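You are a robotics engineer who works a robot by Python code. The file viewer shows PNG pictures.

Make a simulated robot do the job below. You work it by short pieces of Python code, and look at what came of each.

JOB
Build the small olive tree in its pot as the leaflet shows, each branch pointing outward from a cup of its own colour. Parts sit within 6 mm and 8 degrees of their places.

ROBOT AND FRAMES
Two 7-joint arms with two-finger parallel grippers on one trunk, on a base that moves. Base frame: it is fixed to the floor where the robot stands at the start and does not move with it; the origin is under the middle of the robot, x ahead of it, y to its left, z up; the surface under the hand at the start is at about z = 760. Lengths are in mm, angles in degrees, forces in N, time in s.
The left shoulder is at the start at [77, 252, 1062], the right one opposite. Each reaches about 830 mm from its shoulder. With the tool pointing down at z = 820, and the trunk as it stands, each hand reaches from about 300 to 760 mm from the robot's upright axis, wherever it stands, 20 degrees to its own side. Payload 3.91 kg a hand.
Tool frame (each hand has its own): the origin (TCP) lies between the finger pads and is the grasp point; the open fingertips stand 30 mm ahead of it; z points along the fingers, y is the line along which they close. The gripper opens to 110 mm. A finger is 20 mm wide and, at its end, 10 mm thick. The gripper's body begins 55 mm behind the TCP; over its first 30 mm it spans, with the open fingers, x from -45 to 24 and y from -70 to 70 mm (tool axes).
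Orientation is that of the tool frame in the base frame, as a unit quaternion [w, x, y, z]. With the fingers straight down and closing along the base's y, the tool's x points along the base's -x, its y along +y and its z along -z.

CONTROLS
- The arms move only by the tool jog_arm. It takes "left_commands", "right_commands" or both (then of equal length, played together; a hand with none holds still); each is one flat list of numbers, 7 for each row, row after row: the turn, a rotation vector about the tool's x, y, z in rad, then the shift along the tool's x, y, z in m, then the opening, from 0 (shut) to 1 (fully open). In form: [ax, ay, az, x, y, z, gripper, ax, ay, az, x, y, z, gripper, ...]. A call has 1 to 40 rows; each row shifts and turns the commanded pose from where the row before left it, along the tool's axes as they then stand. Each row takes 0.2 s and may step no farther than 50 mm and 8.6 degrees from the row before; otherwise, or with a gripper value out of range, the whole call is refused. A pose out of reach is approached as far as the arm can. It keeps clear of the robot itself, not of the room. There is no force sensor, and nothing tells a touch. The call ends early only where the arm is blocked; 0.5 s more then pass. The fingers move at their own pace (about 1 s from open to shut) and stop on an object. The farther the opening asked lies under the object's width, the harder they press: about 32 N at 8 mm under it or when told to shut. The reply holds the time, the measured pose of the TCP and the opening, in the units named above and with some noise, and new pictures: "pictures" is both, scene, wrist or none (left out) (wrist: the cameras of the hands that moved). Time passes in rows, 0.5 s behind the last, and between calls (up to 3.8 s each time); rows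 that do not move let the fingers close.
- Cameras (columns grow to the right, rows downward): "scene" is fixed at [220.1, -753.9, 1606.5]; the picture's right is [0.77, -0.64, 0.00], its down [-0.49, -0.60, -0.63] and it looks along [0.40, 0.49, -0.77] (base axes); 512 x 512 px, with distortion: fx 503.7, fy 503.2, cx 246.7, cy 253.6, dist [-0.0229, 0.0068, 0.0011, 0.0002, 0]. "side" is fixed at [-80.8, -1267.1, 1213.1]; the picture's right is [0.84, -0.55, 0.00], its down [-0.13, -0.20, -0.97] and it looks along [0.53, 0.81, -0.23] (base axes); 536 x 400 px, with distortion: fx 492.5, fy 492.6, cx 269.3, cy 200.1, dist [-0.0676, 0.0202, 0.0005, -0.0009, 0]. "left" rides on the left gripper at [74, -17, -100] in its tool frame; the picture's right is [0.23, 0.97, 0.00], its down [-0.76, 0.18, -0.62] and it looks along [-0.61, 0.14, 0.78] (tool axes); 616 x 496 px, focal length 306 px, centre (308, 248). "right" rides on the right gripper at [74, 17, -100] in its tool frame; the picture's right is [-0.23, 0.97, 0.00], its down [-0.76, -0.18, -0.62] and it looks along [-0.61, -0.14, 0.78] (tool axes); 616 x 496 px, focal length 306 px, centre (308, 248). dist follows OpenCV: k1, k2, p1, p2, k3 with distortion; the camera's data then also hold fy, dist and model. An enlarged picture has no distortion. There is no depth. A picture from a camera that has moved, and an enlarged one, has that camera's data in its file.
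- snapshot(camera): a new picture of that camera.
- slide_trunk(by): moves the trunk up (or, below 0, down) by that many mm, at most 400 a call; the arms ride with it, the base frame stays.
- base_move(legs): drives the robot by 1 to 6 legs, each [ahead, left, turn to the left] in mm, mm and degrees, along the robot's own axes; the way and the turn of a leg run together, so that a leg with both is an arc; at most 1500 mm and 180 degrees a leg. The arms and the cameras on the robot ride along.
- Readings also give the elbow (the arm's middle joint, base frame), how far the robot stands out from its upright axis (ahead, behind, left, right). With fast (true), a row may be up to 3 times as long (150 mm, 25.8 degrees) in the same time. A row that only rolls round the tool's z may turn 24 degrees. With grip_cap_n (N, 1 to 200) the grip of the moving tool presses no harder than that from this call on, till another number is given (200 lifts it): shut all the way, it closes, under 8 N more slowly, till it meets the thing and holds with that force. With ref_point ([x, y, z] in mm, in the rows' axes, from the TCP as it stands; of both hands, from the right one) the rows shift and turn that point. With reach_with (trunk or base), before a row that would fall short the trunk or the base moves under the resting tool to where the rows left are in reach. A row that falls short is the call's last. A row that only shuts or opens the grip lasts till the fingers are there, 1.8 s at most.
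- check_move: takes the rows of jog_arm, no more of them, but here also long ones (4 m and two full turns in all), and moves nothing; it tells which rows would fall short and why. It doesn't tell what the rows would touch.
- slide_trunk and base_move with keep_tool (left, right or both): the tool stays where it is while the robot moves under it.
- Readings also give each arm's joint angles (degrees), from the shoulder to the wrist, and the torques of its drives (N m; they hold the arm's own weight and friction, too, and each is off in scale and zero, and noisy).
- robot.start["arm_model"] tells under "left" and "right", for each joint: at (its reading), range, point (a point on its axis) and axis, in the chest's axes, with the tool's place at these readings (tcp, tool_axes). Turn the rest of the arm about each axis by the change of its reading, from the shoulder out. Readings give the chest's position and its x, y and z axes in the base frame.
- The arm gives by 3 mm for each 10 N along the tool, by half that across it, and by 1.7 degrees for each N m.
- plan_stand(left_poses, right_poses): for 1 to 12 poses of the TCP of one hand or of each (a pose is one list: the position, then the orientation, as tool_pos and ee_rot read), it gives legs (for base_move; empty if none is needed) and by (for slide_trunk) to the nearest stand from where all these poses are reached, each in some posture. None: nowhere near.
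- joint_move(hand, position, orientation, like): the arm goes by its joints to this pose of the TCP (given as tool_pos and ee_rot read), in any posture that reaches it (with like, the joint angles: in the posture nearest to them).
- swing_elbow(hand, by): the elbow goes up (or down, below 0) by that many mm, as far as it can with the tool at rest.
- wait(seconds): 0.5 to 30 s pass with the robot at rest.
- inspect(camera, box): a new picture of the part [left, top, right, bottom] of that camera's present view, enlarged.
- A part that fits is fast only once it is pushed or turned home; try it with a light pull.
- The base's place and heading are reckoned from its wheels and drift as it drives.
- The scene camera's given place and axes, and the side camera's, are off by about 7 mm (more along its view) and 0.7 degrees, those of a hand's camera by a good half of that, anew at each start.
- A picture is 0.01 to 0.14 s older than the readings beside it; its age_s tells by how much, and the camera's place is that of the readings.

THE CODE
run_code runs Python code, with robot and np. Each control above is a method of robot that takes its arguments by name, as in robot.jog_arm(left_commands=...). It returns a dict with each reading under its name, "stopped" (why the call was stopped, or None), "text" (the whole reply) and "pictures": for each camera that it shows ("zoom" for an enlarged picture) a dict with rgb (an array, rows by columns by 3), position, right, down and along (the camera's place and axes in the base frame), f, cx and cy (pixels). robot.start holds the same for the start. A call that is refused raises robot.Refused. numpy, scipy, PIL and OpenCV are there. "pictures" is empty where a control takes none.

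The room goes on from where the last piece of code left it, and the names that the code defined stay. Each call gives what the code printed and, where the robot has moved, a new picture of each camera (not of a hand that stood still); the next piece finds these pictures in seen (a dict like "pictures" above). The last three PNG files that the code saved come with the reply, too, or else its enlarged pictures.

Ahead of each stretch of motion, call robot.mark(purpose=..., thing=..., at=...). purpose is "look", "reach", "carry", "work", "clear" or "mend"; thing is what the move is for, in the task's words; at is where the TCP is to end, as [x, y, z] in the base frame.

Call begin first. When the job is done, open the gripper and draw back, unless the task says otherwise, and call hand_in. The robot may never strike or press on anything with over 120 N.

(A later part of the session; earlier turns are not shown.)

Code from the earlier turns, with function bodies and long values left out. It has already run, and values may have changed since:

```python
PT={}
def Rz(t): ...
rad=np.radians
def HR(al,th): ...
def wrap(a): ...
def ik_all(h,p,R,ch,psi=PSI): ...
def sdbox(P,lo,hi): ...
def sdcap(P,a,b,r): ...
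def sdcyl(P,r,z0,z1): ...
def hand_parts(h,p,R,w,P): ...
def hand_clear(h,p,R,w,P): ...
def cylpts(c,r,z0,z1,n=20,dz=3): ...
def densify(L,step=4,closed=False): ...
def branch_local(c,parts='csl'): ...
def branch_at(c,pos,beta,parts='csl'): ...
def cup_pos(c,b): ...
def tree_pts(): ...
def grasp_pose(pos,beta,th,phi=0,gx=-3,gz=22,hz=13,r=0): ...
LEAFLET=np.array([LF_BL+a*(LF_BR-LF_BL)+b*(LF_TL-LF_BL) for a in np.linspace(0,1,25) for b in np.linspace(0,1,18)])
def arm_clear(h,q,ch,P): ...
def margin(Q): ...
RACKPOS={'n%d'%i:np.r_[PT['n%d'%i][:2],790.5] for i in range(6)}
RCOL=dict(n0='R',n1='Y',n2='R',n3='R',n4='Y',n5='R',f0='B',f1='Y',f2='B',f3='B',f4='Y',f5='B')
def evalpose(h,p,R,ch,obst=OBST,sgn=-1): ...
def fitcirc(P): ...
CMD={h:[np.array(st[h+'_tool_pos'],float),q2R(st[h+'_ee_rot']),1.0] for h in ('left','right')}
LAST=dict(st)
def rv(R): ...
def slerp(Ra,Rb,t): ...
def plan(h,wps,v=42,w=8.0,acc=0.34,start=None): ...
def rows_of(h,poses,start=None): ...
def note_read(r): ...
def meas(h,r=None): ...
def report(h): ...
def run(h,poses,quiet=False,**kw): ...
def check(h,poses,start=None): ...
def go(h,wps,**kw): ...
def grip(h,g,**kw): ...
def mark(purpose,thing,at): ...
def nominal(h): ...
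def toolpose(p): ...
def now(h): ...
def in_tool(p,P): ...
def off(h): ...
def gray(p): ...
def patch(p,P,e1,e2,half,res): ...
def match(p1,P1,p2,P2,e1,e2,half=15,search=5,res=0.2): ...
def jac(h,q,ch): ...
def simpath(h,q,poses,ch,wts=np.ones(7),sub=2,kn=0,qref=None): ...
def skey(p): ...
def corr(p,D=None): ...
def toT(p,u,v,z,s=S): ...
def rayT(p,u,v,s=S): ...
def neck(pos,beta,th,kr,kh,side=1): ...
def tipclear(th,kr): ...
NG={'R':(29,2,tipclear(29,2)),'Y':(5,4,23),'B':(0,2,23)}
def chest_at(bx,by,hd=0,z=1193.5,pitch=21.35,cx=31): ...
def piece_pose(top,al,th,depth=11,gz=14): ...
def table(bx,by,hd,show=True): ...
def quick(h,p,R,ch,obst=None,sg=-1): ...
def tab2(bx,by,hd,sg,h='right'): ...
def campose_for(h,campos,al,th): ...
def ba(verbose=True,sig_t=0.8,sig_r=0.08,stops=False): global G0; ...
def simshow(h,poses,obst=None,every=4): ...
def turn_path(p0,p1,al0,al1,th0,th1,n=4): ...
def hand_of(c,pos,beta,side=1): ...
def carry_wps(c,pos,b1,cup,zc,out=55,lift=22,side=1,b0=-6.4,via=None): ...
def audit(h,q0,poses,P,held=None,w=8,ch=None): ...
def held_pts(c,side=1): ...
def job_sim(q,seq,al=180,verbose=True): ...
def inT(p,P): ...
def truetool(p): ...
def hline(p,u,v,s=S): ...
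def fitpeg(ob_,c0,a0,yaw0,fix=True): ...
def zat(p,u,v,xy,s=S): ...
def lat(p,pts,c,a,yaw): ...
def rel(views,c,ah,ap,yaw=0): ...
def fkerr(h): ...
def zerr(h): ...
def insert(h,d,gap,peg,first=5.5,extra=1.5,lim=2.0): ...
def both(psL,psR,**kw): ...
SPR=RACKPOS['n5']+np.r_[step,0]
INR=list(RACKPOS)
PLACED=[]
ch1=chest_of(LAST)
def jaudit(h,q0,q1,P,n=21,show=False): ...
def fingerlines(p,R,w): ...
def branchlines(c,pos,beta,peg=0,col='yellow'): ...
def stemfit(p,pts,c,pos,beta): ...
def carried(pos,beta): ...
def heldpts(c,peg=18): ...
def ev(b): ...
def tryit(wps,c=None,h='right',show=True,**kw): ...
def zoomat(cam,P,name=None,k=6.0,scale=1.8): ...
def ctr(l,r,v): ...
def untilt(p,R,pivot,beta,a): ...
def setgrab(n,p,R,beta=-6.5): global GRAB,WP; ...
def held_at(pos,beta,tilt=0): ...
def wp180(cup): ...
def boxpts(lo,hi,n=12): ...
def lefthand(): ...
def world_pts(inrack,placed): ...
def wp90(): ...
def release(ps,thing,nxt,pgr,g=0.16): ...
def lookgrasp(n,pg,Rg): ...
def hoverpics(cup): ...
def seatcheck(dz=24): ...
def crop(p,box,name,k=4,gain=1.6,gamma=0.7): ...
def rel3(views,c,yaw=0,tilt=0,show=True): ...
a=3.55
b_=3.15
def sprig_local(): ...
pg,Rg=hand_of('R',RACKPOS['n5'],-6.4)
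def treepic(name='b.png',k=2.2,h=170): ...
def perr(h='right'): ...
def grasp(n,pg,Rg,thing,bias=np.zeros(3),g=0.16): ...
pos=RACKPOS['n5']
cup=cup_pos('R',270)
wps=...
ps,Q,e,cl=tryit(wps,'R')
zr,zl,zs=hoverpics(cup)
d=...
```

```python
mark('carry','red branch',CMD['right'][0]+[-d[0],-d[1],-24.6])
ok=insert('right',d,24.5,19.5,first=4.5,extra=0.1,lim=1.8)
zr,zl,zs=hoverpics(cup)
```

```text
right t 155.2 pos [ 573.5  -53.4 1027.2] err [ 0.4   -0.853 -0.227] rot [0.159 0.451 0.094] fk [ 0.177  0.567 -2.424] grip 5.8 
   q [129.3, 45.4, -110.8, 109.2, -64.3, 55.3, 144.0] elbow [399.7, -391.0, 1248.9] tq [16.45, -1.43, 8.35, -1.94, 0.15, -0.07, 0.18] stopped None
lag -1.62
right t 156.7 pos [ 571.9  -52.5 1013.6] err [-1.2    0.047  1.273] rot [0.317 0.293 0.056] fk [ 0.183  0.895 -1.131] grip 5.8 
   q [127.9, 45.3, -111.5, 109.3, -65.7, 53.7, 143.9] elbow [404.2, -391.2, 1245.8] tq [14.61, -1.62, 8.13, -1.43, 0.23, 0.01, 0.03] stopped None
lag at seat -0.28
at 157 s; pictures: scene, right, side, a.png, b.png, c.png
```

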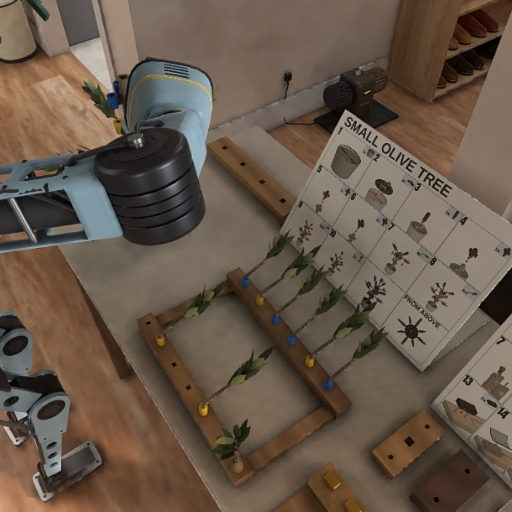

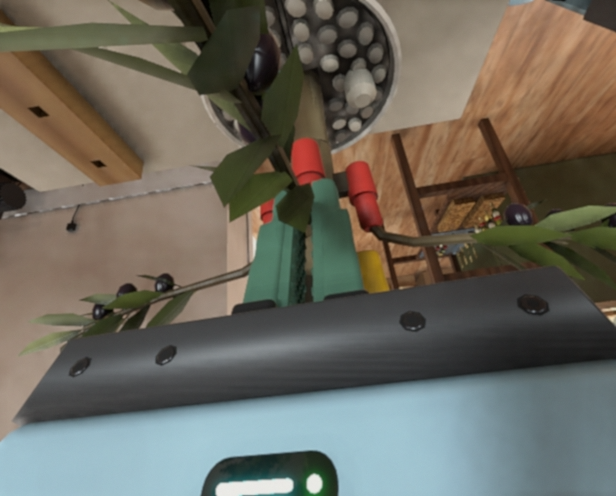

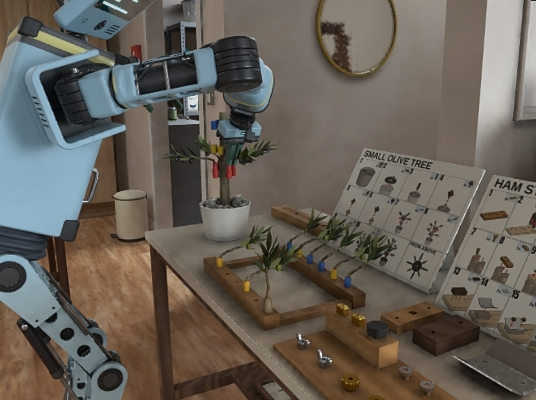

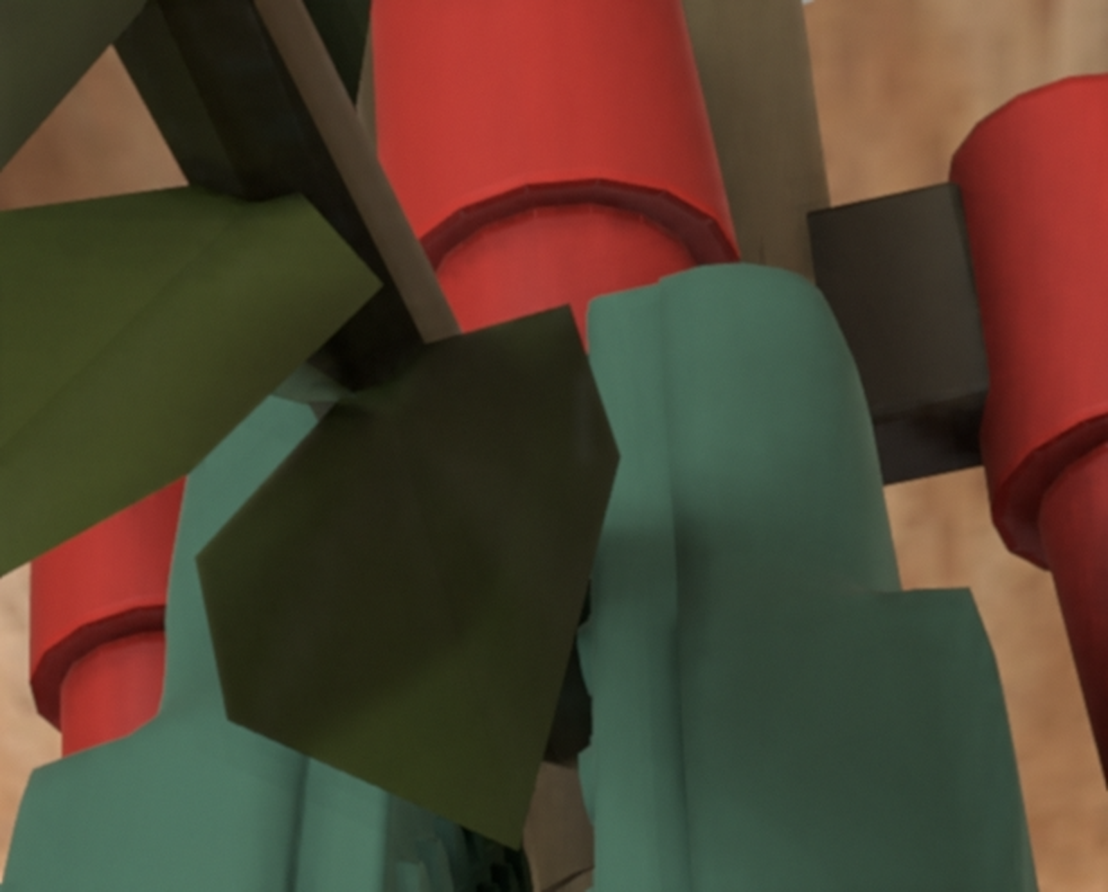

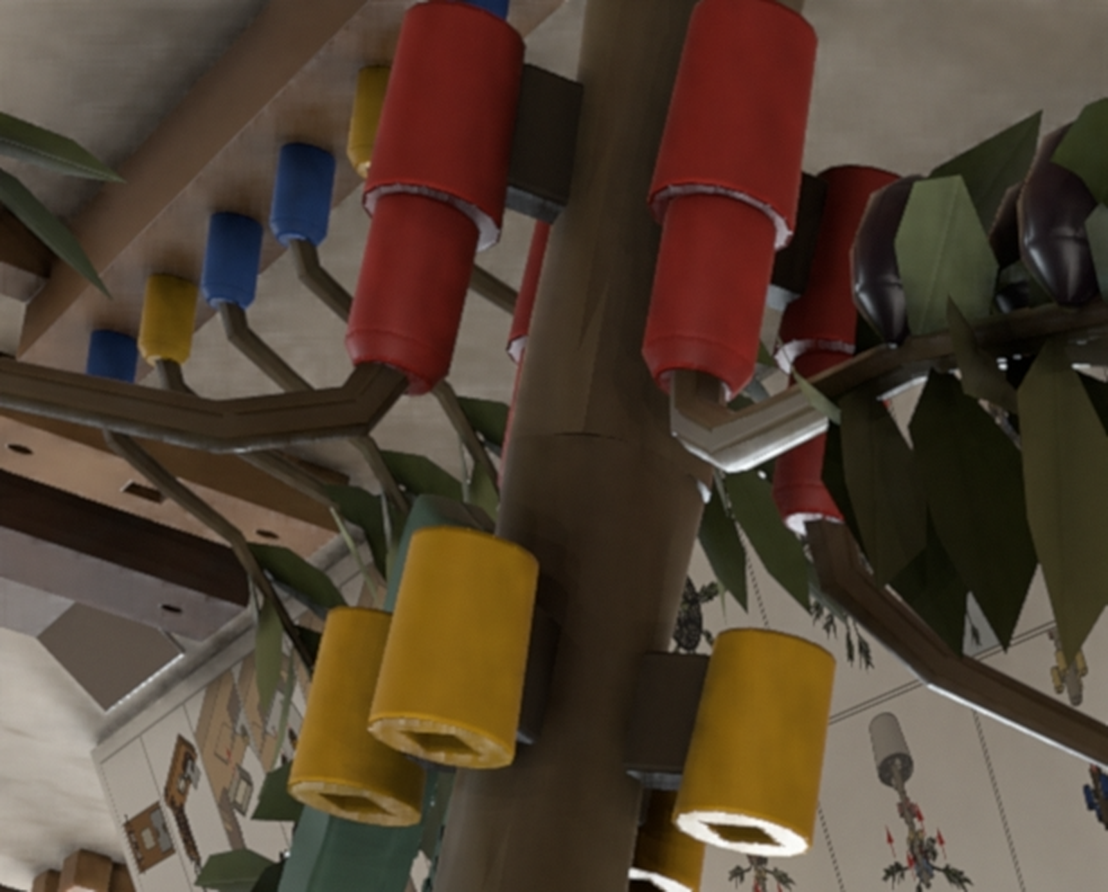

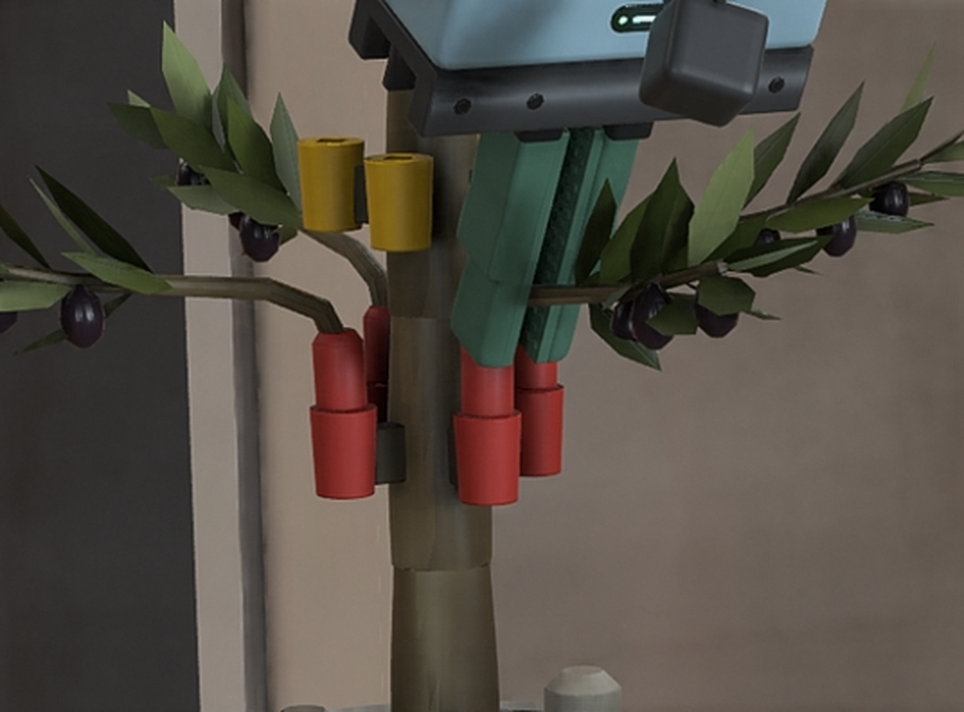

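```python
PLACED.append(('R',270)); WP=world_pts(INR,PLACED)
for th in (5,10,15,20):
    for n in ('n1','n4','f1','f4'):
        p,R=neck(RACKPOS[n],-6.4,th,2,24)
        oth=world_pts([x for x in INR if x!=n],PLACED)
        print(th,n,'self',min(hand_clear('right',p,R,17.6,branch_at('Y',RACKPOS[n],-6.4,'l')).values()),'others',min(hand_clear('right',p,R,17.6,oth).values()),end=' | ')
    print()
    for b in (45,135,225,315):
        for lift in (0,24):
            p,R=neck(cup_pos('Y',b)+[0,0,lift],b,th,2,24); print('   ',b,lift,min(hand_clear('right',p,R,17.6,WP).values()),end='')
    print()
q0=LAST['right_joint angles']
for th in (10,):
  for b1 in (45,135,225,-45,-135):
    pa,Ra=neck(RACKPOS['n1']+[0,0,150],-6.4,th,2,24); pb,Rb=neck(cup_pos('Y',b1),b1,th,2,24)
    ps=plan('right',[dict(p=pa,R=Ra)]); Q,e=simpath('right',q0,ps,ch1)
    ps=plan('right',turn_path(pa,pb,-6.4,b1,th,th),start=(pa,Ra,0)); Q2,e2=simpath('right',Q[-1],ps,ch1)
    print(b1,len(ps),e2.max(0).round(1),Q2[-1].round(0),margin(Q2).min().round(0))
```

```text
5 n1 self 32.9 others 98.1 | 5 n4 self 32.9 others 37.3 | 5 f1 self 32.9 others 20.5 | 5 f4 self 32.9 others 20.5 | 
    45 0 3.6    45 24 2.3    135 0 3.4    135 24 2.2    225 0 3.9    225 24 2.3    315 0 3.7    315 24 2.3
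10 n1 self 30.5 others 94.0 | 10 n4 self 30.5 others 38.9 | 10 f1 self 30.5 others 13.4 | 10 f4 self 30.5 others 13.4 | 
    45 0 5.9    45 24 2.3    135 0 5.4    135 24 2.2    225 0 5.8    225 24 2.3    315 0 5.4    315 24 2.3
15 n1 self 27.8 others 90.5 | 15 n4 self 27.8 others 41.8 | 15 f1 self 27.8 others 6.9 | 15 f4 self 27.8 others 6.9 | 
    45 0 7.9    45 24 2.3    135 0 7.1    135 24 2.2    225 0 7.5    225 24 2.3    315 0 7.1    315 24 2.3
20 n1 self 23.2 others 87.6 | 20 n4 self 23.2 others 43.9 | 20 f1 self 23.2 others -0.7 | 20 f4 self 23.2 others -0.7 | 
    45 0 9.8    45 24 2.3    135 0 8.8    135 24 2.2    225 0 9.2    225 24 2.3    315 0 8.8    315 24 2.3
45 13 [0. 0.] [ 128.   11. -101.   78.  -68.   96.   20.] 14.0
135 21 [0. 0.] [129.  17. -96. 104. -81.  92. -49.] 14.0
225 32 [0. 0.] [ 128.   37.  -95.  116.  -81.   81. -146.] 13.0
-45 11 [0. 0.] [ 132.   27. -106.   89.  -61.   82.  102.] 14.0
-135 20 [49.9  4.4] [ 170.    7. -147.  106.  -24.   44.  172.] 0.0
at 157 s; pictures: none, as the robot has not moved
```

```python
NG['Y']=(10,4,24)
for n in ('f1','f4'):
    p,R=hand_of('Y',RACKPOS[n],-6.4)
    print(n,'leaflet',hand_clear('right',p,R,17.6,LEAFLET)); print('   blues',hand_clear('right',p,R,17.6,np.concatenate([branch_at(RCOL[x],RACKPOS[x],-6.4) for x in INR if x!=n])))
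p0,R0,_=CMD['right']
pg,Rg=hand_of('Y',RACKPOS['n4'],-6.4); pre=pg-Rg[:,2]*30
wps=[dict(p=p0-R0[:,2]*22+[0,0,4],g=0.16,b=12,v=20),
     dict(p=p0+[-14,-45,72],R=HR(-86,26),g=0.18,b=35,v=35),
     dict(p=np.array([490,-260,1065.]),R=HR(-45,18),g=0.22,b=80),
     dict(p=pg-Rg[:,2]*110+[0,14,0],R=HR(-8,10),b=50),
     dict(p=pre,R=Rg,v=30)]
ps,Q,e,cl=tryit(wps,start=(p0,R0,0.16))
t=check('right',ps)
```

```text
f1 leaflet {'fing': 144.5, 'body': 154.7, 'prot': 199.9, 'flange': 160.3, 'cam': 104.5}
   blues {'fing': 25.9, 'body': 12.2, 'prot': 59.0, 'flange': 50.9, 'cam': 40.3}
f4 leaflet {'fing': 149.4, 'body': 159.5, 'prot': 204.6, 'flange': 164.9, 'cam': 109.2}
   blues {'fing': 25.9, 'body': 12.2, 'prot': 59.0, 'flange': 50.9, 'cam': 40.3}
19 rows; err [0. 0.] end q [ 122.   93. -124.  109.  -94.   77.   23.] elbow [ 167. -507. 1177.] min margin 21.0
[[  6   7  17  22  15  13  20  33  57  86 109 107 101  80  62  50  35  19  15]
 [ 80  97 120 151 166 170 174 180 185 189 191 191 193 174 154 133 112  98  93]
 [ 99  99  99  99  99  99  99  99  99  99  99  99  99  99  99  99  99  99  99]]
every row is in reach
at 157 s; pictures: scene, side
```

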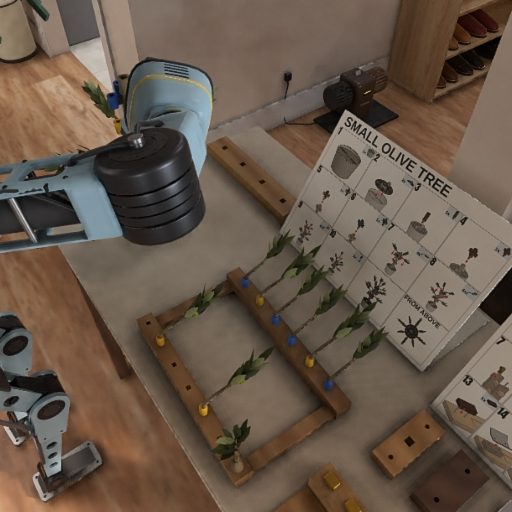

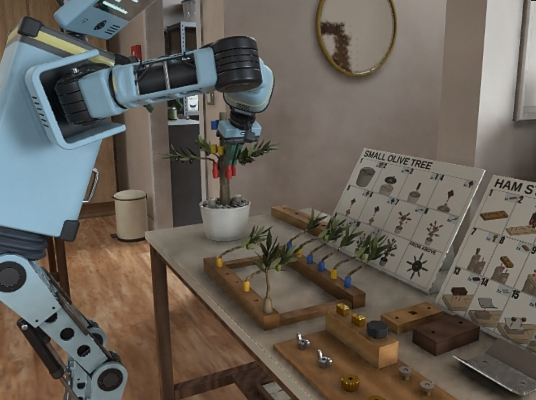

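```python
pg,Rg=hand_of('Y',RACKPOS['n1'],-6.4); pre=pg-Rg[:,2]*30
wps=[dict(p=p0-R0[:,2]*22+[0,0,4],g=0.16,b=12,v=20),
     dict(p=p0+[-18,-44,88],R=HR(-84,26),g=0.18,b=35,v=35),
     dict(p=np.array([465,-195,1075.]),R=HR(-45,18),g=0.22,b=70),
     dict(p=pg-Rg[:,2]*110+[0,8,0],R=HR(-10,10),b=50),
     dict(p=pre,R=Rg,v=30)]
ps,Q,e,cl=tryit(wps,start=(p0,R0,0.16))
t=check('right',ps)
if 'every row' in t and cl[3:-2,0].min()>18:
    release(ps,'red branch','yellow branch',pg)
    z1=lookgrasp('n1',pg,Rg); treepic()
    z3=zoomat('side',RACKPOS['n1']+[20,0,40],'c.png',k=5)
```

```text
18 rows; err [0. 0.] end q [ 116.   76. -122.  123.  -96.   73.   54.] elbow [ 262. -490. 1186.] min margin 18.0
[[  6   8  21  33  33  30  34  48  59  67  68  62  69  66  51  36  20  15]
 [ 81  98 122 154 172 177 177 176 171 162 151 138 127 119 111 102  98  97]
 [ 99  99  99  99  99  99  99  99  99  99  99  99  99  99  99  99  99  99]]
every row is in reach
opened 18.1
right t 161.4 pos [ 430.2 -289.3  870.9] err [-0.093  0.57  -0.152] rot [-0.093  0.352 -0.152] fk [-1.271  0.4   -0.325] grip 23.7 
   q [113.8, 76.3, -118.9, 123.3, -95.6, 74.0, 53.5] elbow [256.9, -489.9, 1180.9] tq [9.3, -0.19, 6.94, 1.03, 0.03, 0.12, 0.08] stopped None
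at 161 s; pictures: scene, right, side, a.png, b.png, c.png
```

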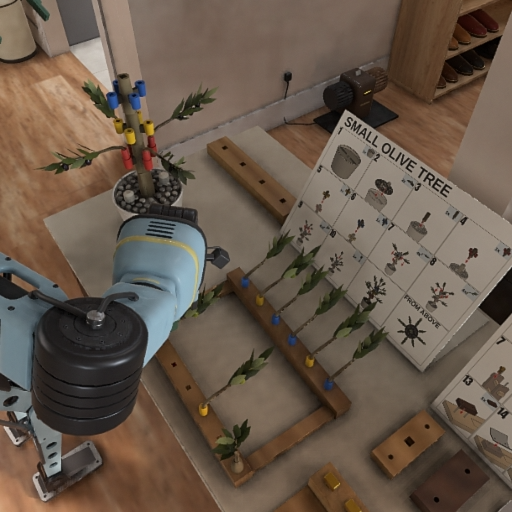

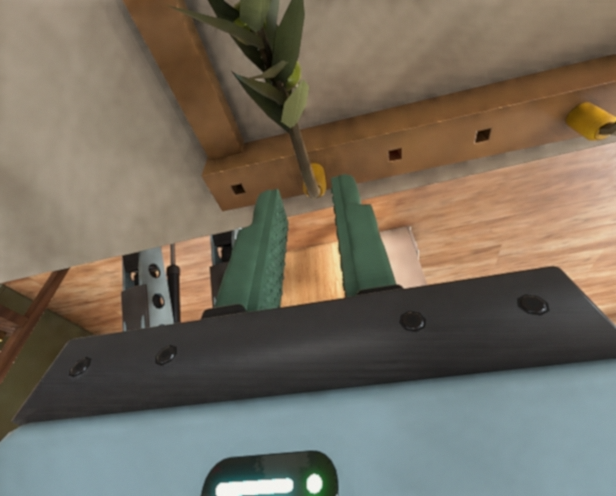

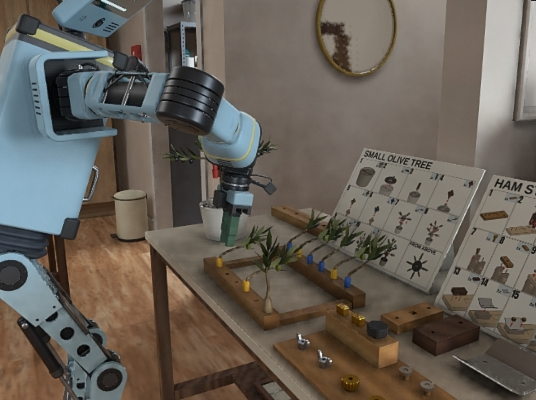

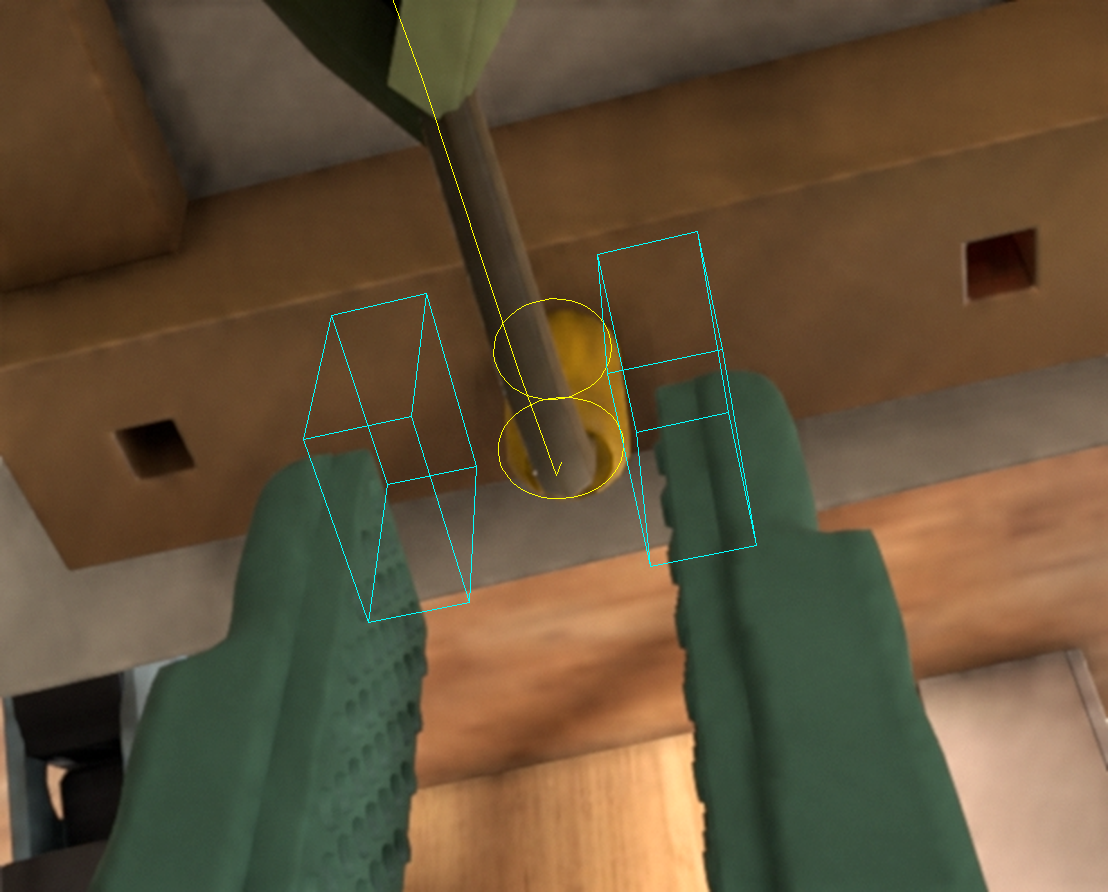

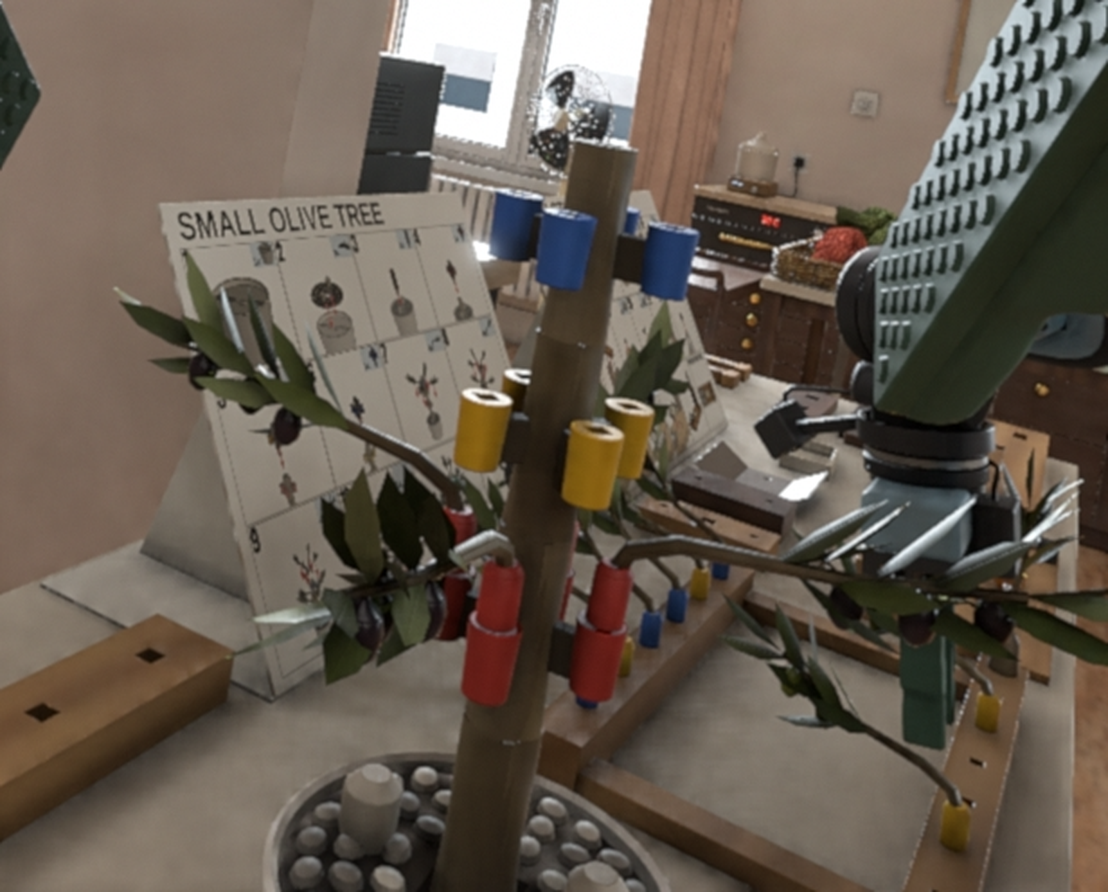

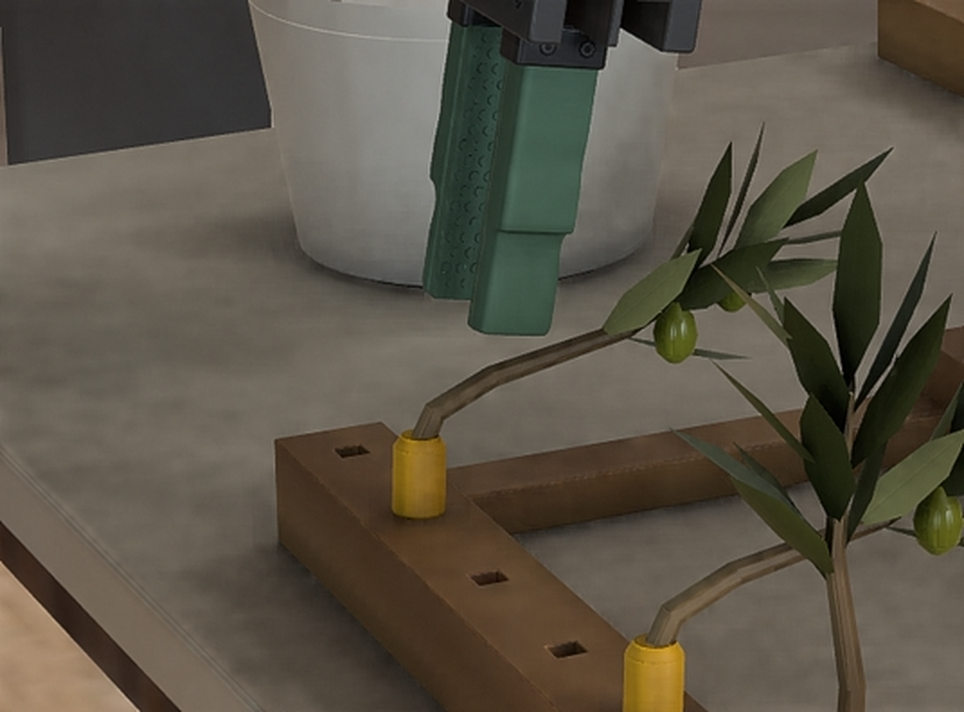

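```python
RACKPOS['n1']=RACKPOS['n1']+[-0.1,-0.9,0]
pg,Rg=hand_of('Y',RACKPOS['n1'],-6.4)
grasp('n1',pg+[0,0,0.4],Rg,'yellow branch')
pos=RACKPOS['n1']; cup=cup_pos('Y',135); print(cup,PT['Y135'])
def er_(b): return Rz(rad(b))[:,0]
wps=[dict(p=CMD['right'][0]+[0,0,25],b=3,v=18),
     dict(held_at(pos+[0,4,85],-2),b=40),
     dict(held_at([420,-225,1020],45),b=70),
     dict(held_at([462,-70,1108],105),b=60),
     dict(held_at(cup+er_(135)*46+[-4,-6,40],132,1.5),b=30),
     dict(held_at(cup+er_(135)*20+[0,0,25],135,1.5),b=10,v=25),
     dict(held_at(cup+er_(135)*2+[0,0,24.5],135,1.5),v=14)]
ps,Q,e,cl=tryit(wps,'Y')
t=check('right',ps)
z1=zoomat('right',RACKPOS['n1']+[3,0,15],'a.png',k=3.0)
z3=zoomat('side',RACKPOS['n1']+[20,0,40],'c.png',k=6)
```

```text
arrival error [-1.29 -0.22 -0.44]
right t 163.6 pos [ 424.9 -290.5  842.4] err [-1.019 -0.467  0.187] rot [-0.087  0.466 -0.152] fk [-1.585 -0.067 -1.744] grip 5.6 
   q [109.6, 74.7, -120.1, 121.4, -98.7, 69.8, 54.0] elbow [268.2, -488.1, 1170.0] tq [10.2, -0.03, 7.32, 0.96, 0.12, 0.0, 0.12] stopped None
[ 552.697   23.473 1035.406] [ 552.615   23.307 1035.216]
25 rows; err [0. 0.] end q [128.  18. -90. 103. -80.  97. -50.] elbow [ 465. -246. 1286.] min margin 11.0
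[[ 95 102 105  98  84  72  71  81  97 109 107 106 101 101 108 100  93  79  57  35  39  41  26  13   7]
 [ 96  98 103 112 116 122 132 146 162 177 176 173 167 164 164 167 171 173 170 159 145 135 121 117 115]
 [ 76  87 101 103  75  46  25  20  29  43  61  76  65  59  60  71  73  71  57  36  30  32  16   7   8]]
every row is in reach
at 164 s; pictures: scene, right, side, a.png, c.png
```

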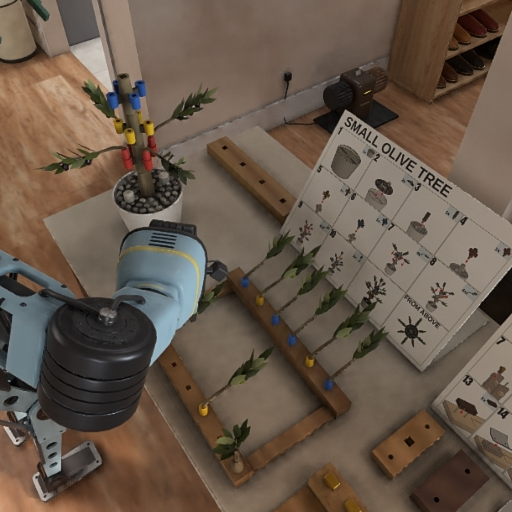

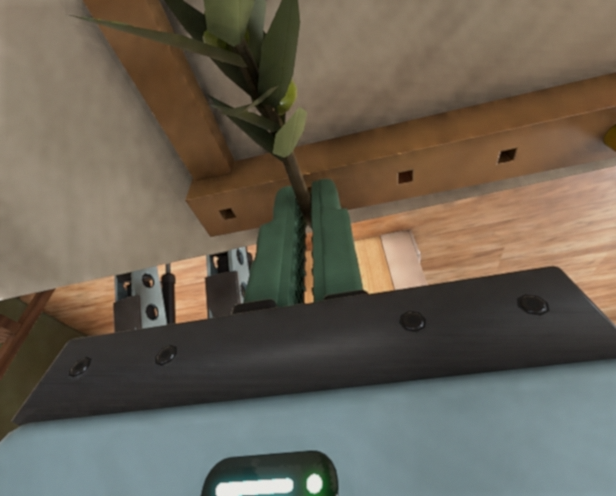

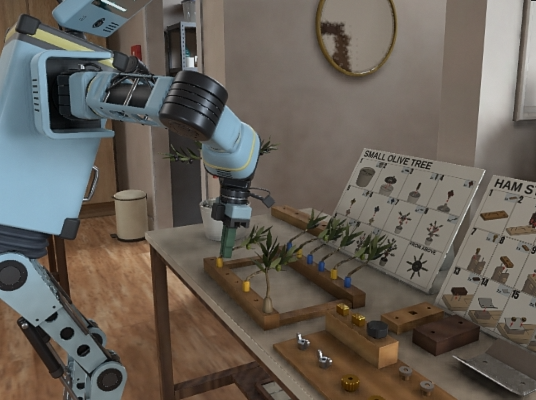

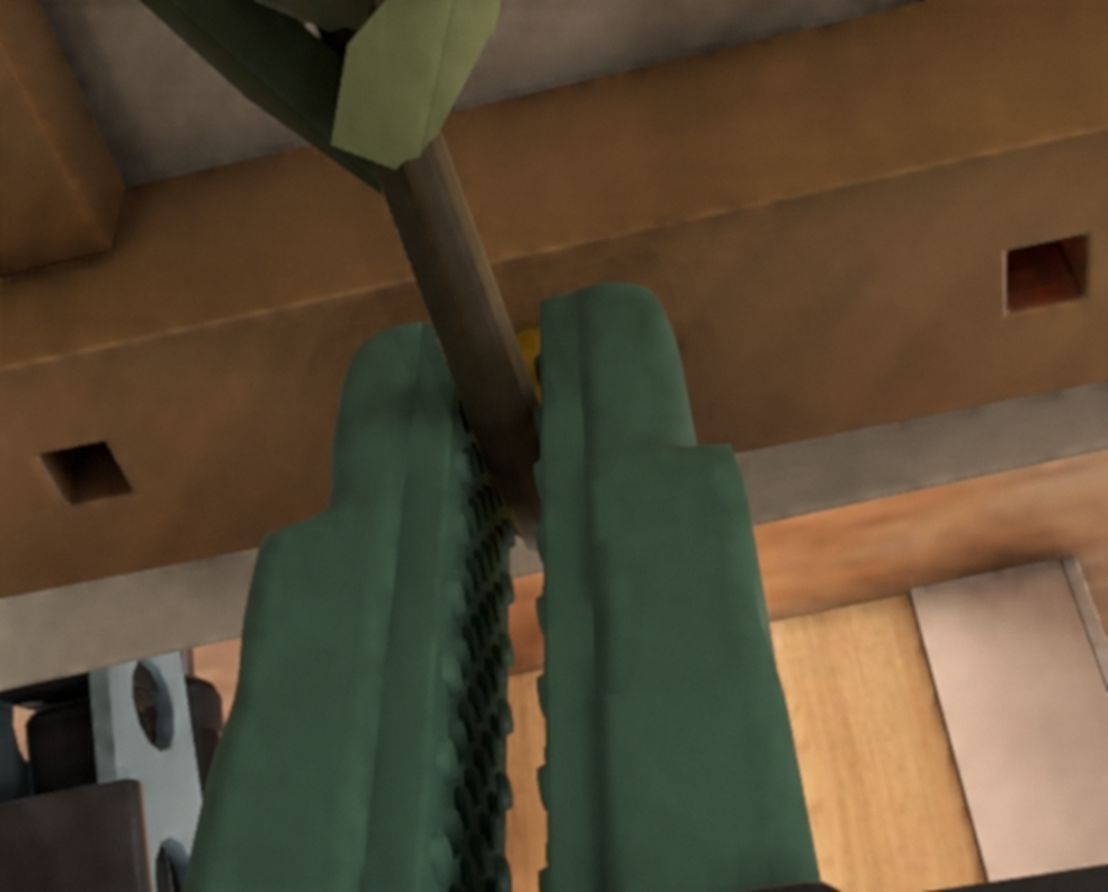

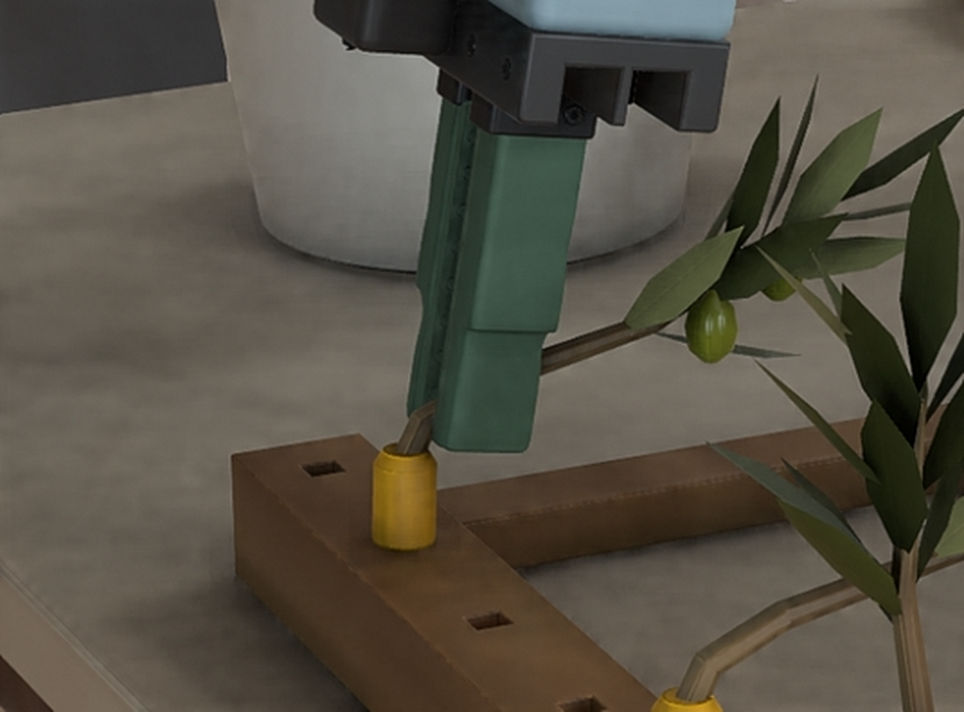

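```python
wps[1]=dict(held_at(pos+[-4,2,90],-1),b=40); wps[2]=dict(held_at([398,-240,1025],46),b=70); wps[3]=dict(held_at([455,-72,1110],106),b=60)
ps,Q,e,cl=tryit(wps,'Y')
t=check('right',ps)
if 'every row' in t and cl[2:-4,2].min()>25:
    mark('carry','yellow branch',ps[-1][0]); run('right',ps)
    zr,zl,zs=hoverpics(cup); seatcheck()
```

```text
25 rows; err [0. 0.] end q [128.  18. -91. 103. -80.  96. -50.] elbow [ 465. -246. 1287.] min margin 7.0
[[ 95 102 106 103  92  82  84  93 108 123 129 126 121 117 118 108 100  90  65  39  39  41  26  13   7]
 [ 96  98 104 116 123 132 143 158 173 188 195 191 183 177 174 176 178 178 175 162 147 135 121 117 115]
 [ 76  87 102 106  81  55  40  38  47  60  74  92  87  78  76  84  84  75  58  40  30  32  16   7   8]]
every row is in reach
right t 169.0 pos [ 538.7   37.  1111.7] err [-0.054 -0.368 -0.895] rot [ 0.218 -0.158 -0.028] fk [-0.525 -1.516 -0.596] grip 5.6 
   q [130.9, 18.1, -91.6, 103.3, -77.9, 95.4, -50.3] elbow [463.7, -245.1, 1289.7] tq [17.23, 0.72, 8.15, -2.99, -0.11, 0.29, 0.12] stopped None
[[  5.   6.   8.]
 [118. 107.  97.]] [20. 21. 22.]
at 169 s; pictures: scene, right, side, a.png, b.png, c.png
```

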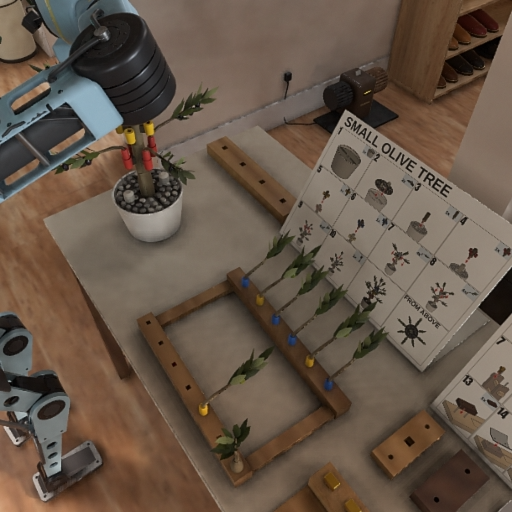

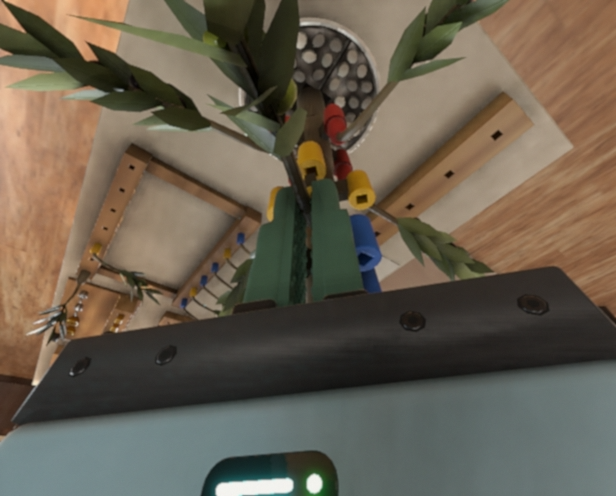

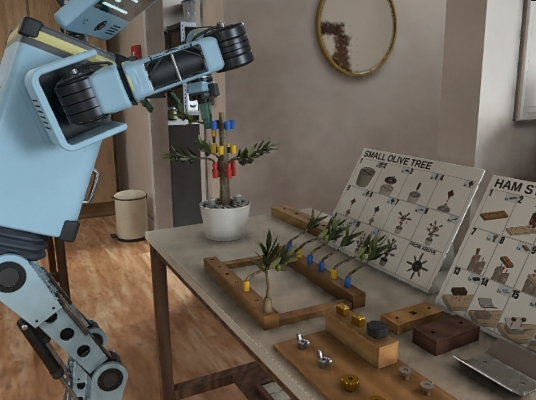

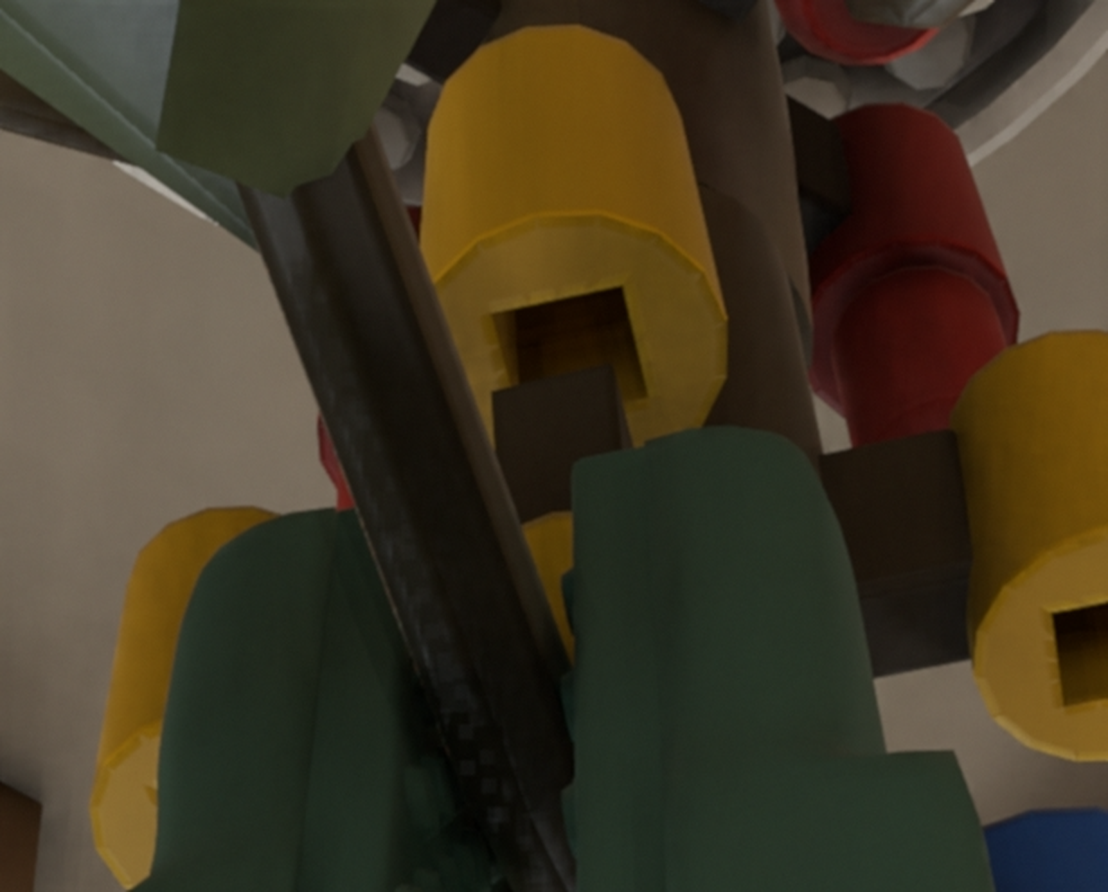

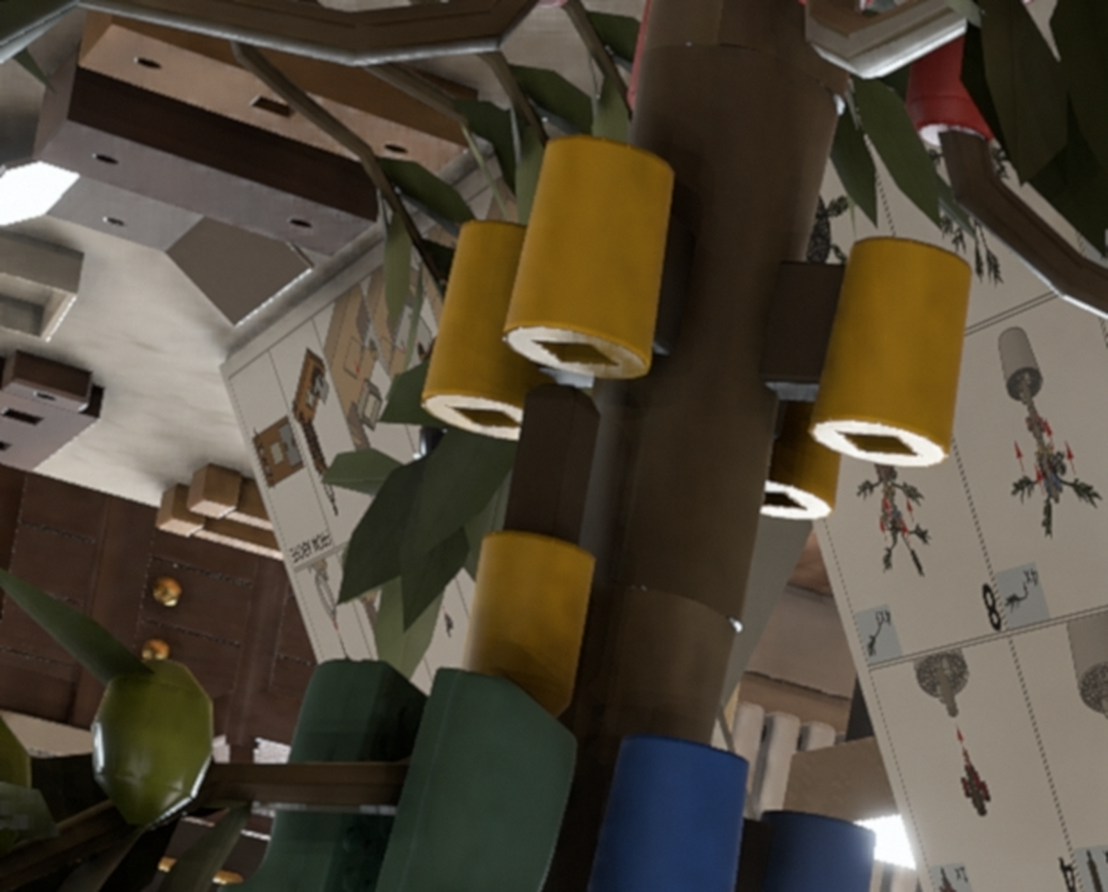

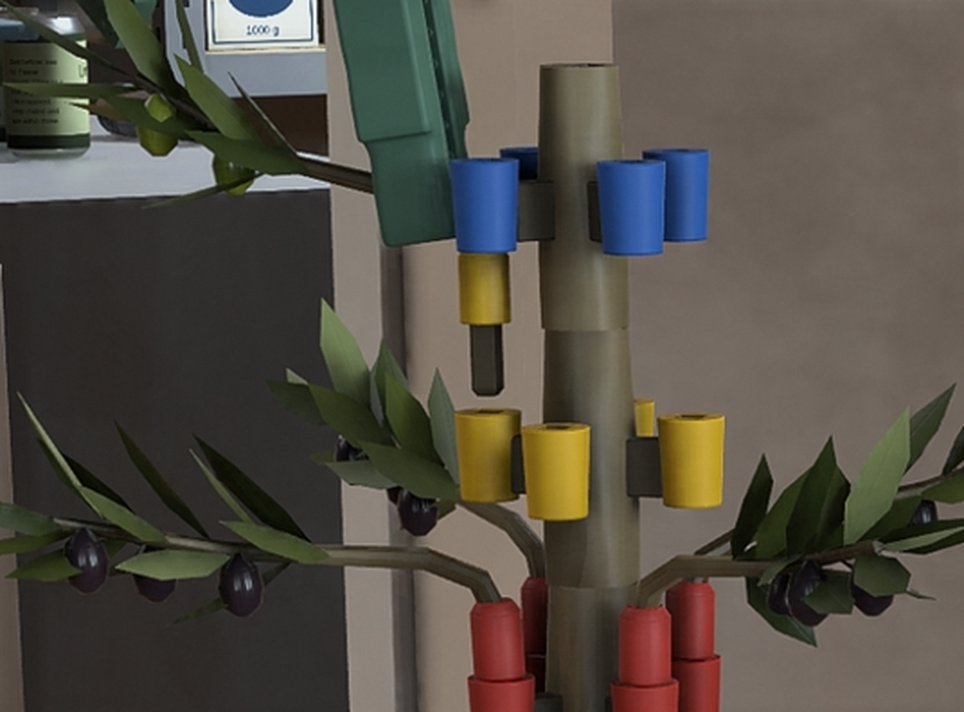

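```python
d,gap=rel3([(zr,[(489,314,(a,a,0)),(623,286,(a,-a,0)),(647,396,(-a,-a,0))],[(491,391,(b_,b_,-18.5)),(612,363,(b_,-b_,-18.5))],1),
      (zl,[(535,341,(a,a,0)),(587,343,(a,-a,0)),(619,365,(-a,-a,0)),(566,362,(-a,a,0))],[(526,None,(b_,b_,-18)),(599,None,(-b_,-b_,-18))],0.8),
      (zs,[(488,412,(0,0,0))],[(None,321.5,(0,0,0)),(None,393.5,(0,0,-19.5)),(487.5,None,(0,0,-17))],1)],cup,135)
```

```text
d [-0.3  -0.79] gap 24.74 res [ 0.28 -0.11 -0.33  0.12  0.23 -0.15  0.06 -0.07 -0.04] sd [0.54 0.76 0.65]
at 169 s; pictures: none, as the robot has not moved
```

```python
mark('carry','yellow branch',CMD['right'][0]+[-d[0],-d[1],-24.7])
ok=insert('right',d*0.9,24.6,19.5,first=4.5,extra=0.1,lim=1.8)
zr,zl,zs=hoverpics(cup)
```

```text
right t 170.3 pos [ 538.5   36.9 1102.8] err [-0.525 -1.178 -0.195] rot [ 0.218 -0.158 -0.028] fk [-1.183 -0.949  0.821] grip 5.6 
   q [130.2, 18.0, -92.1, 103.8, -78.7, 94.7, -49.7] elbow [465.6, -245.7, 1283.9] tq [16.66, 1.08, 8.22, -2.46, -0.04, 0.18, 0.08] stopped None
lag 1.24
right t 171.6 pos [ 538.1   36.8 1087.8] err [-0.925 -1.278 -0.095] rot [ 0.218 -0.158 -0.028] fk [ 0.34  -1.556  0.1  ] grip 5.6 
   q [128.6, 18.1, -93.9, 104.5, -80.3, 92.8, -49.4] elbow [466.3, -247.7, 1280.3] tq [16.94, 1.5, 8.38, -2.09, -0.18, 0.16, 0.12] stopped None
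lag at seat 0.72
at 172 s; pictures: scene, right, side, a.png, b.png, c.png
```

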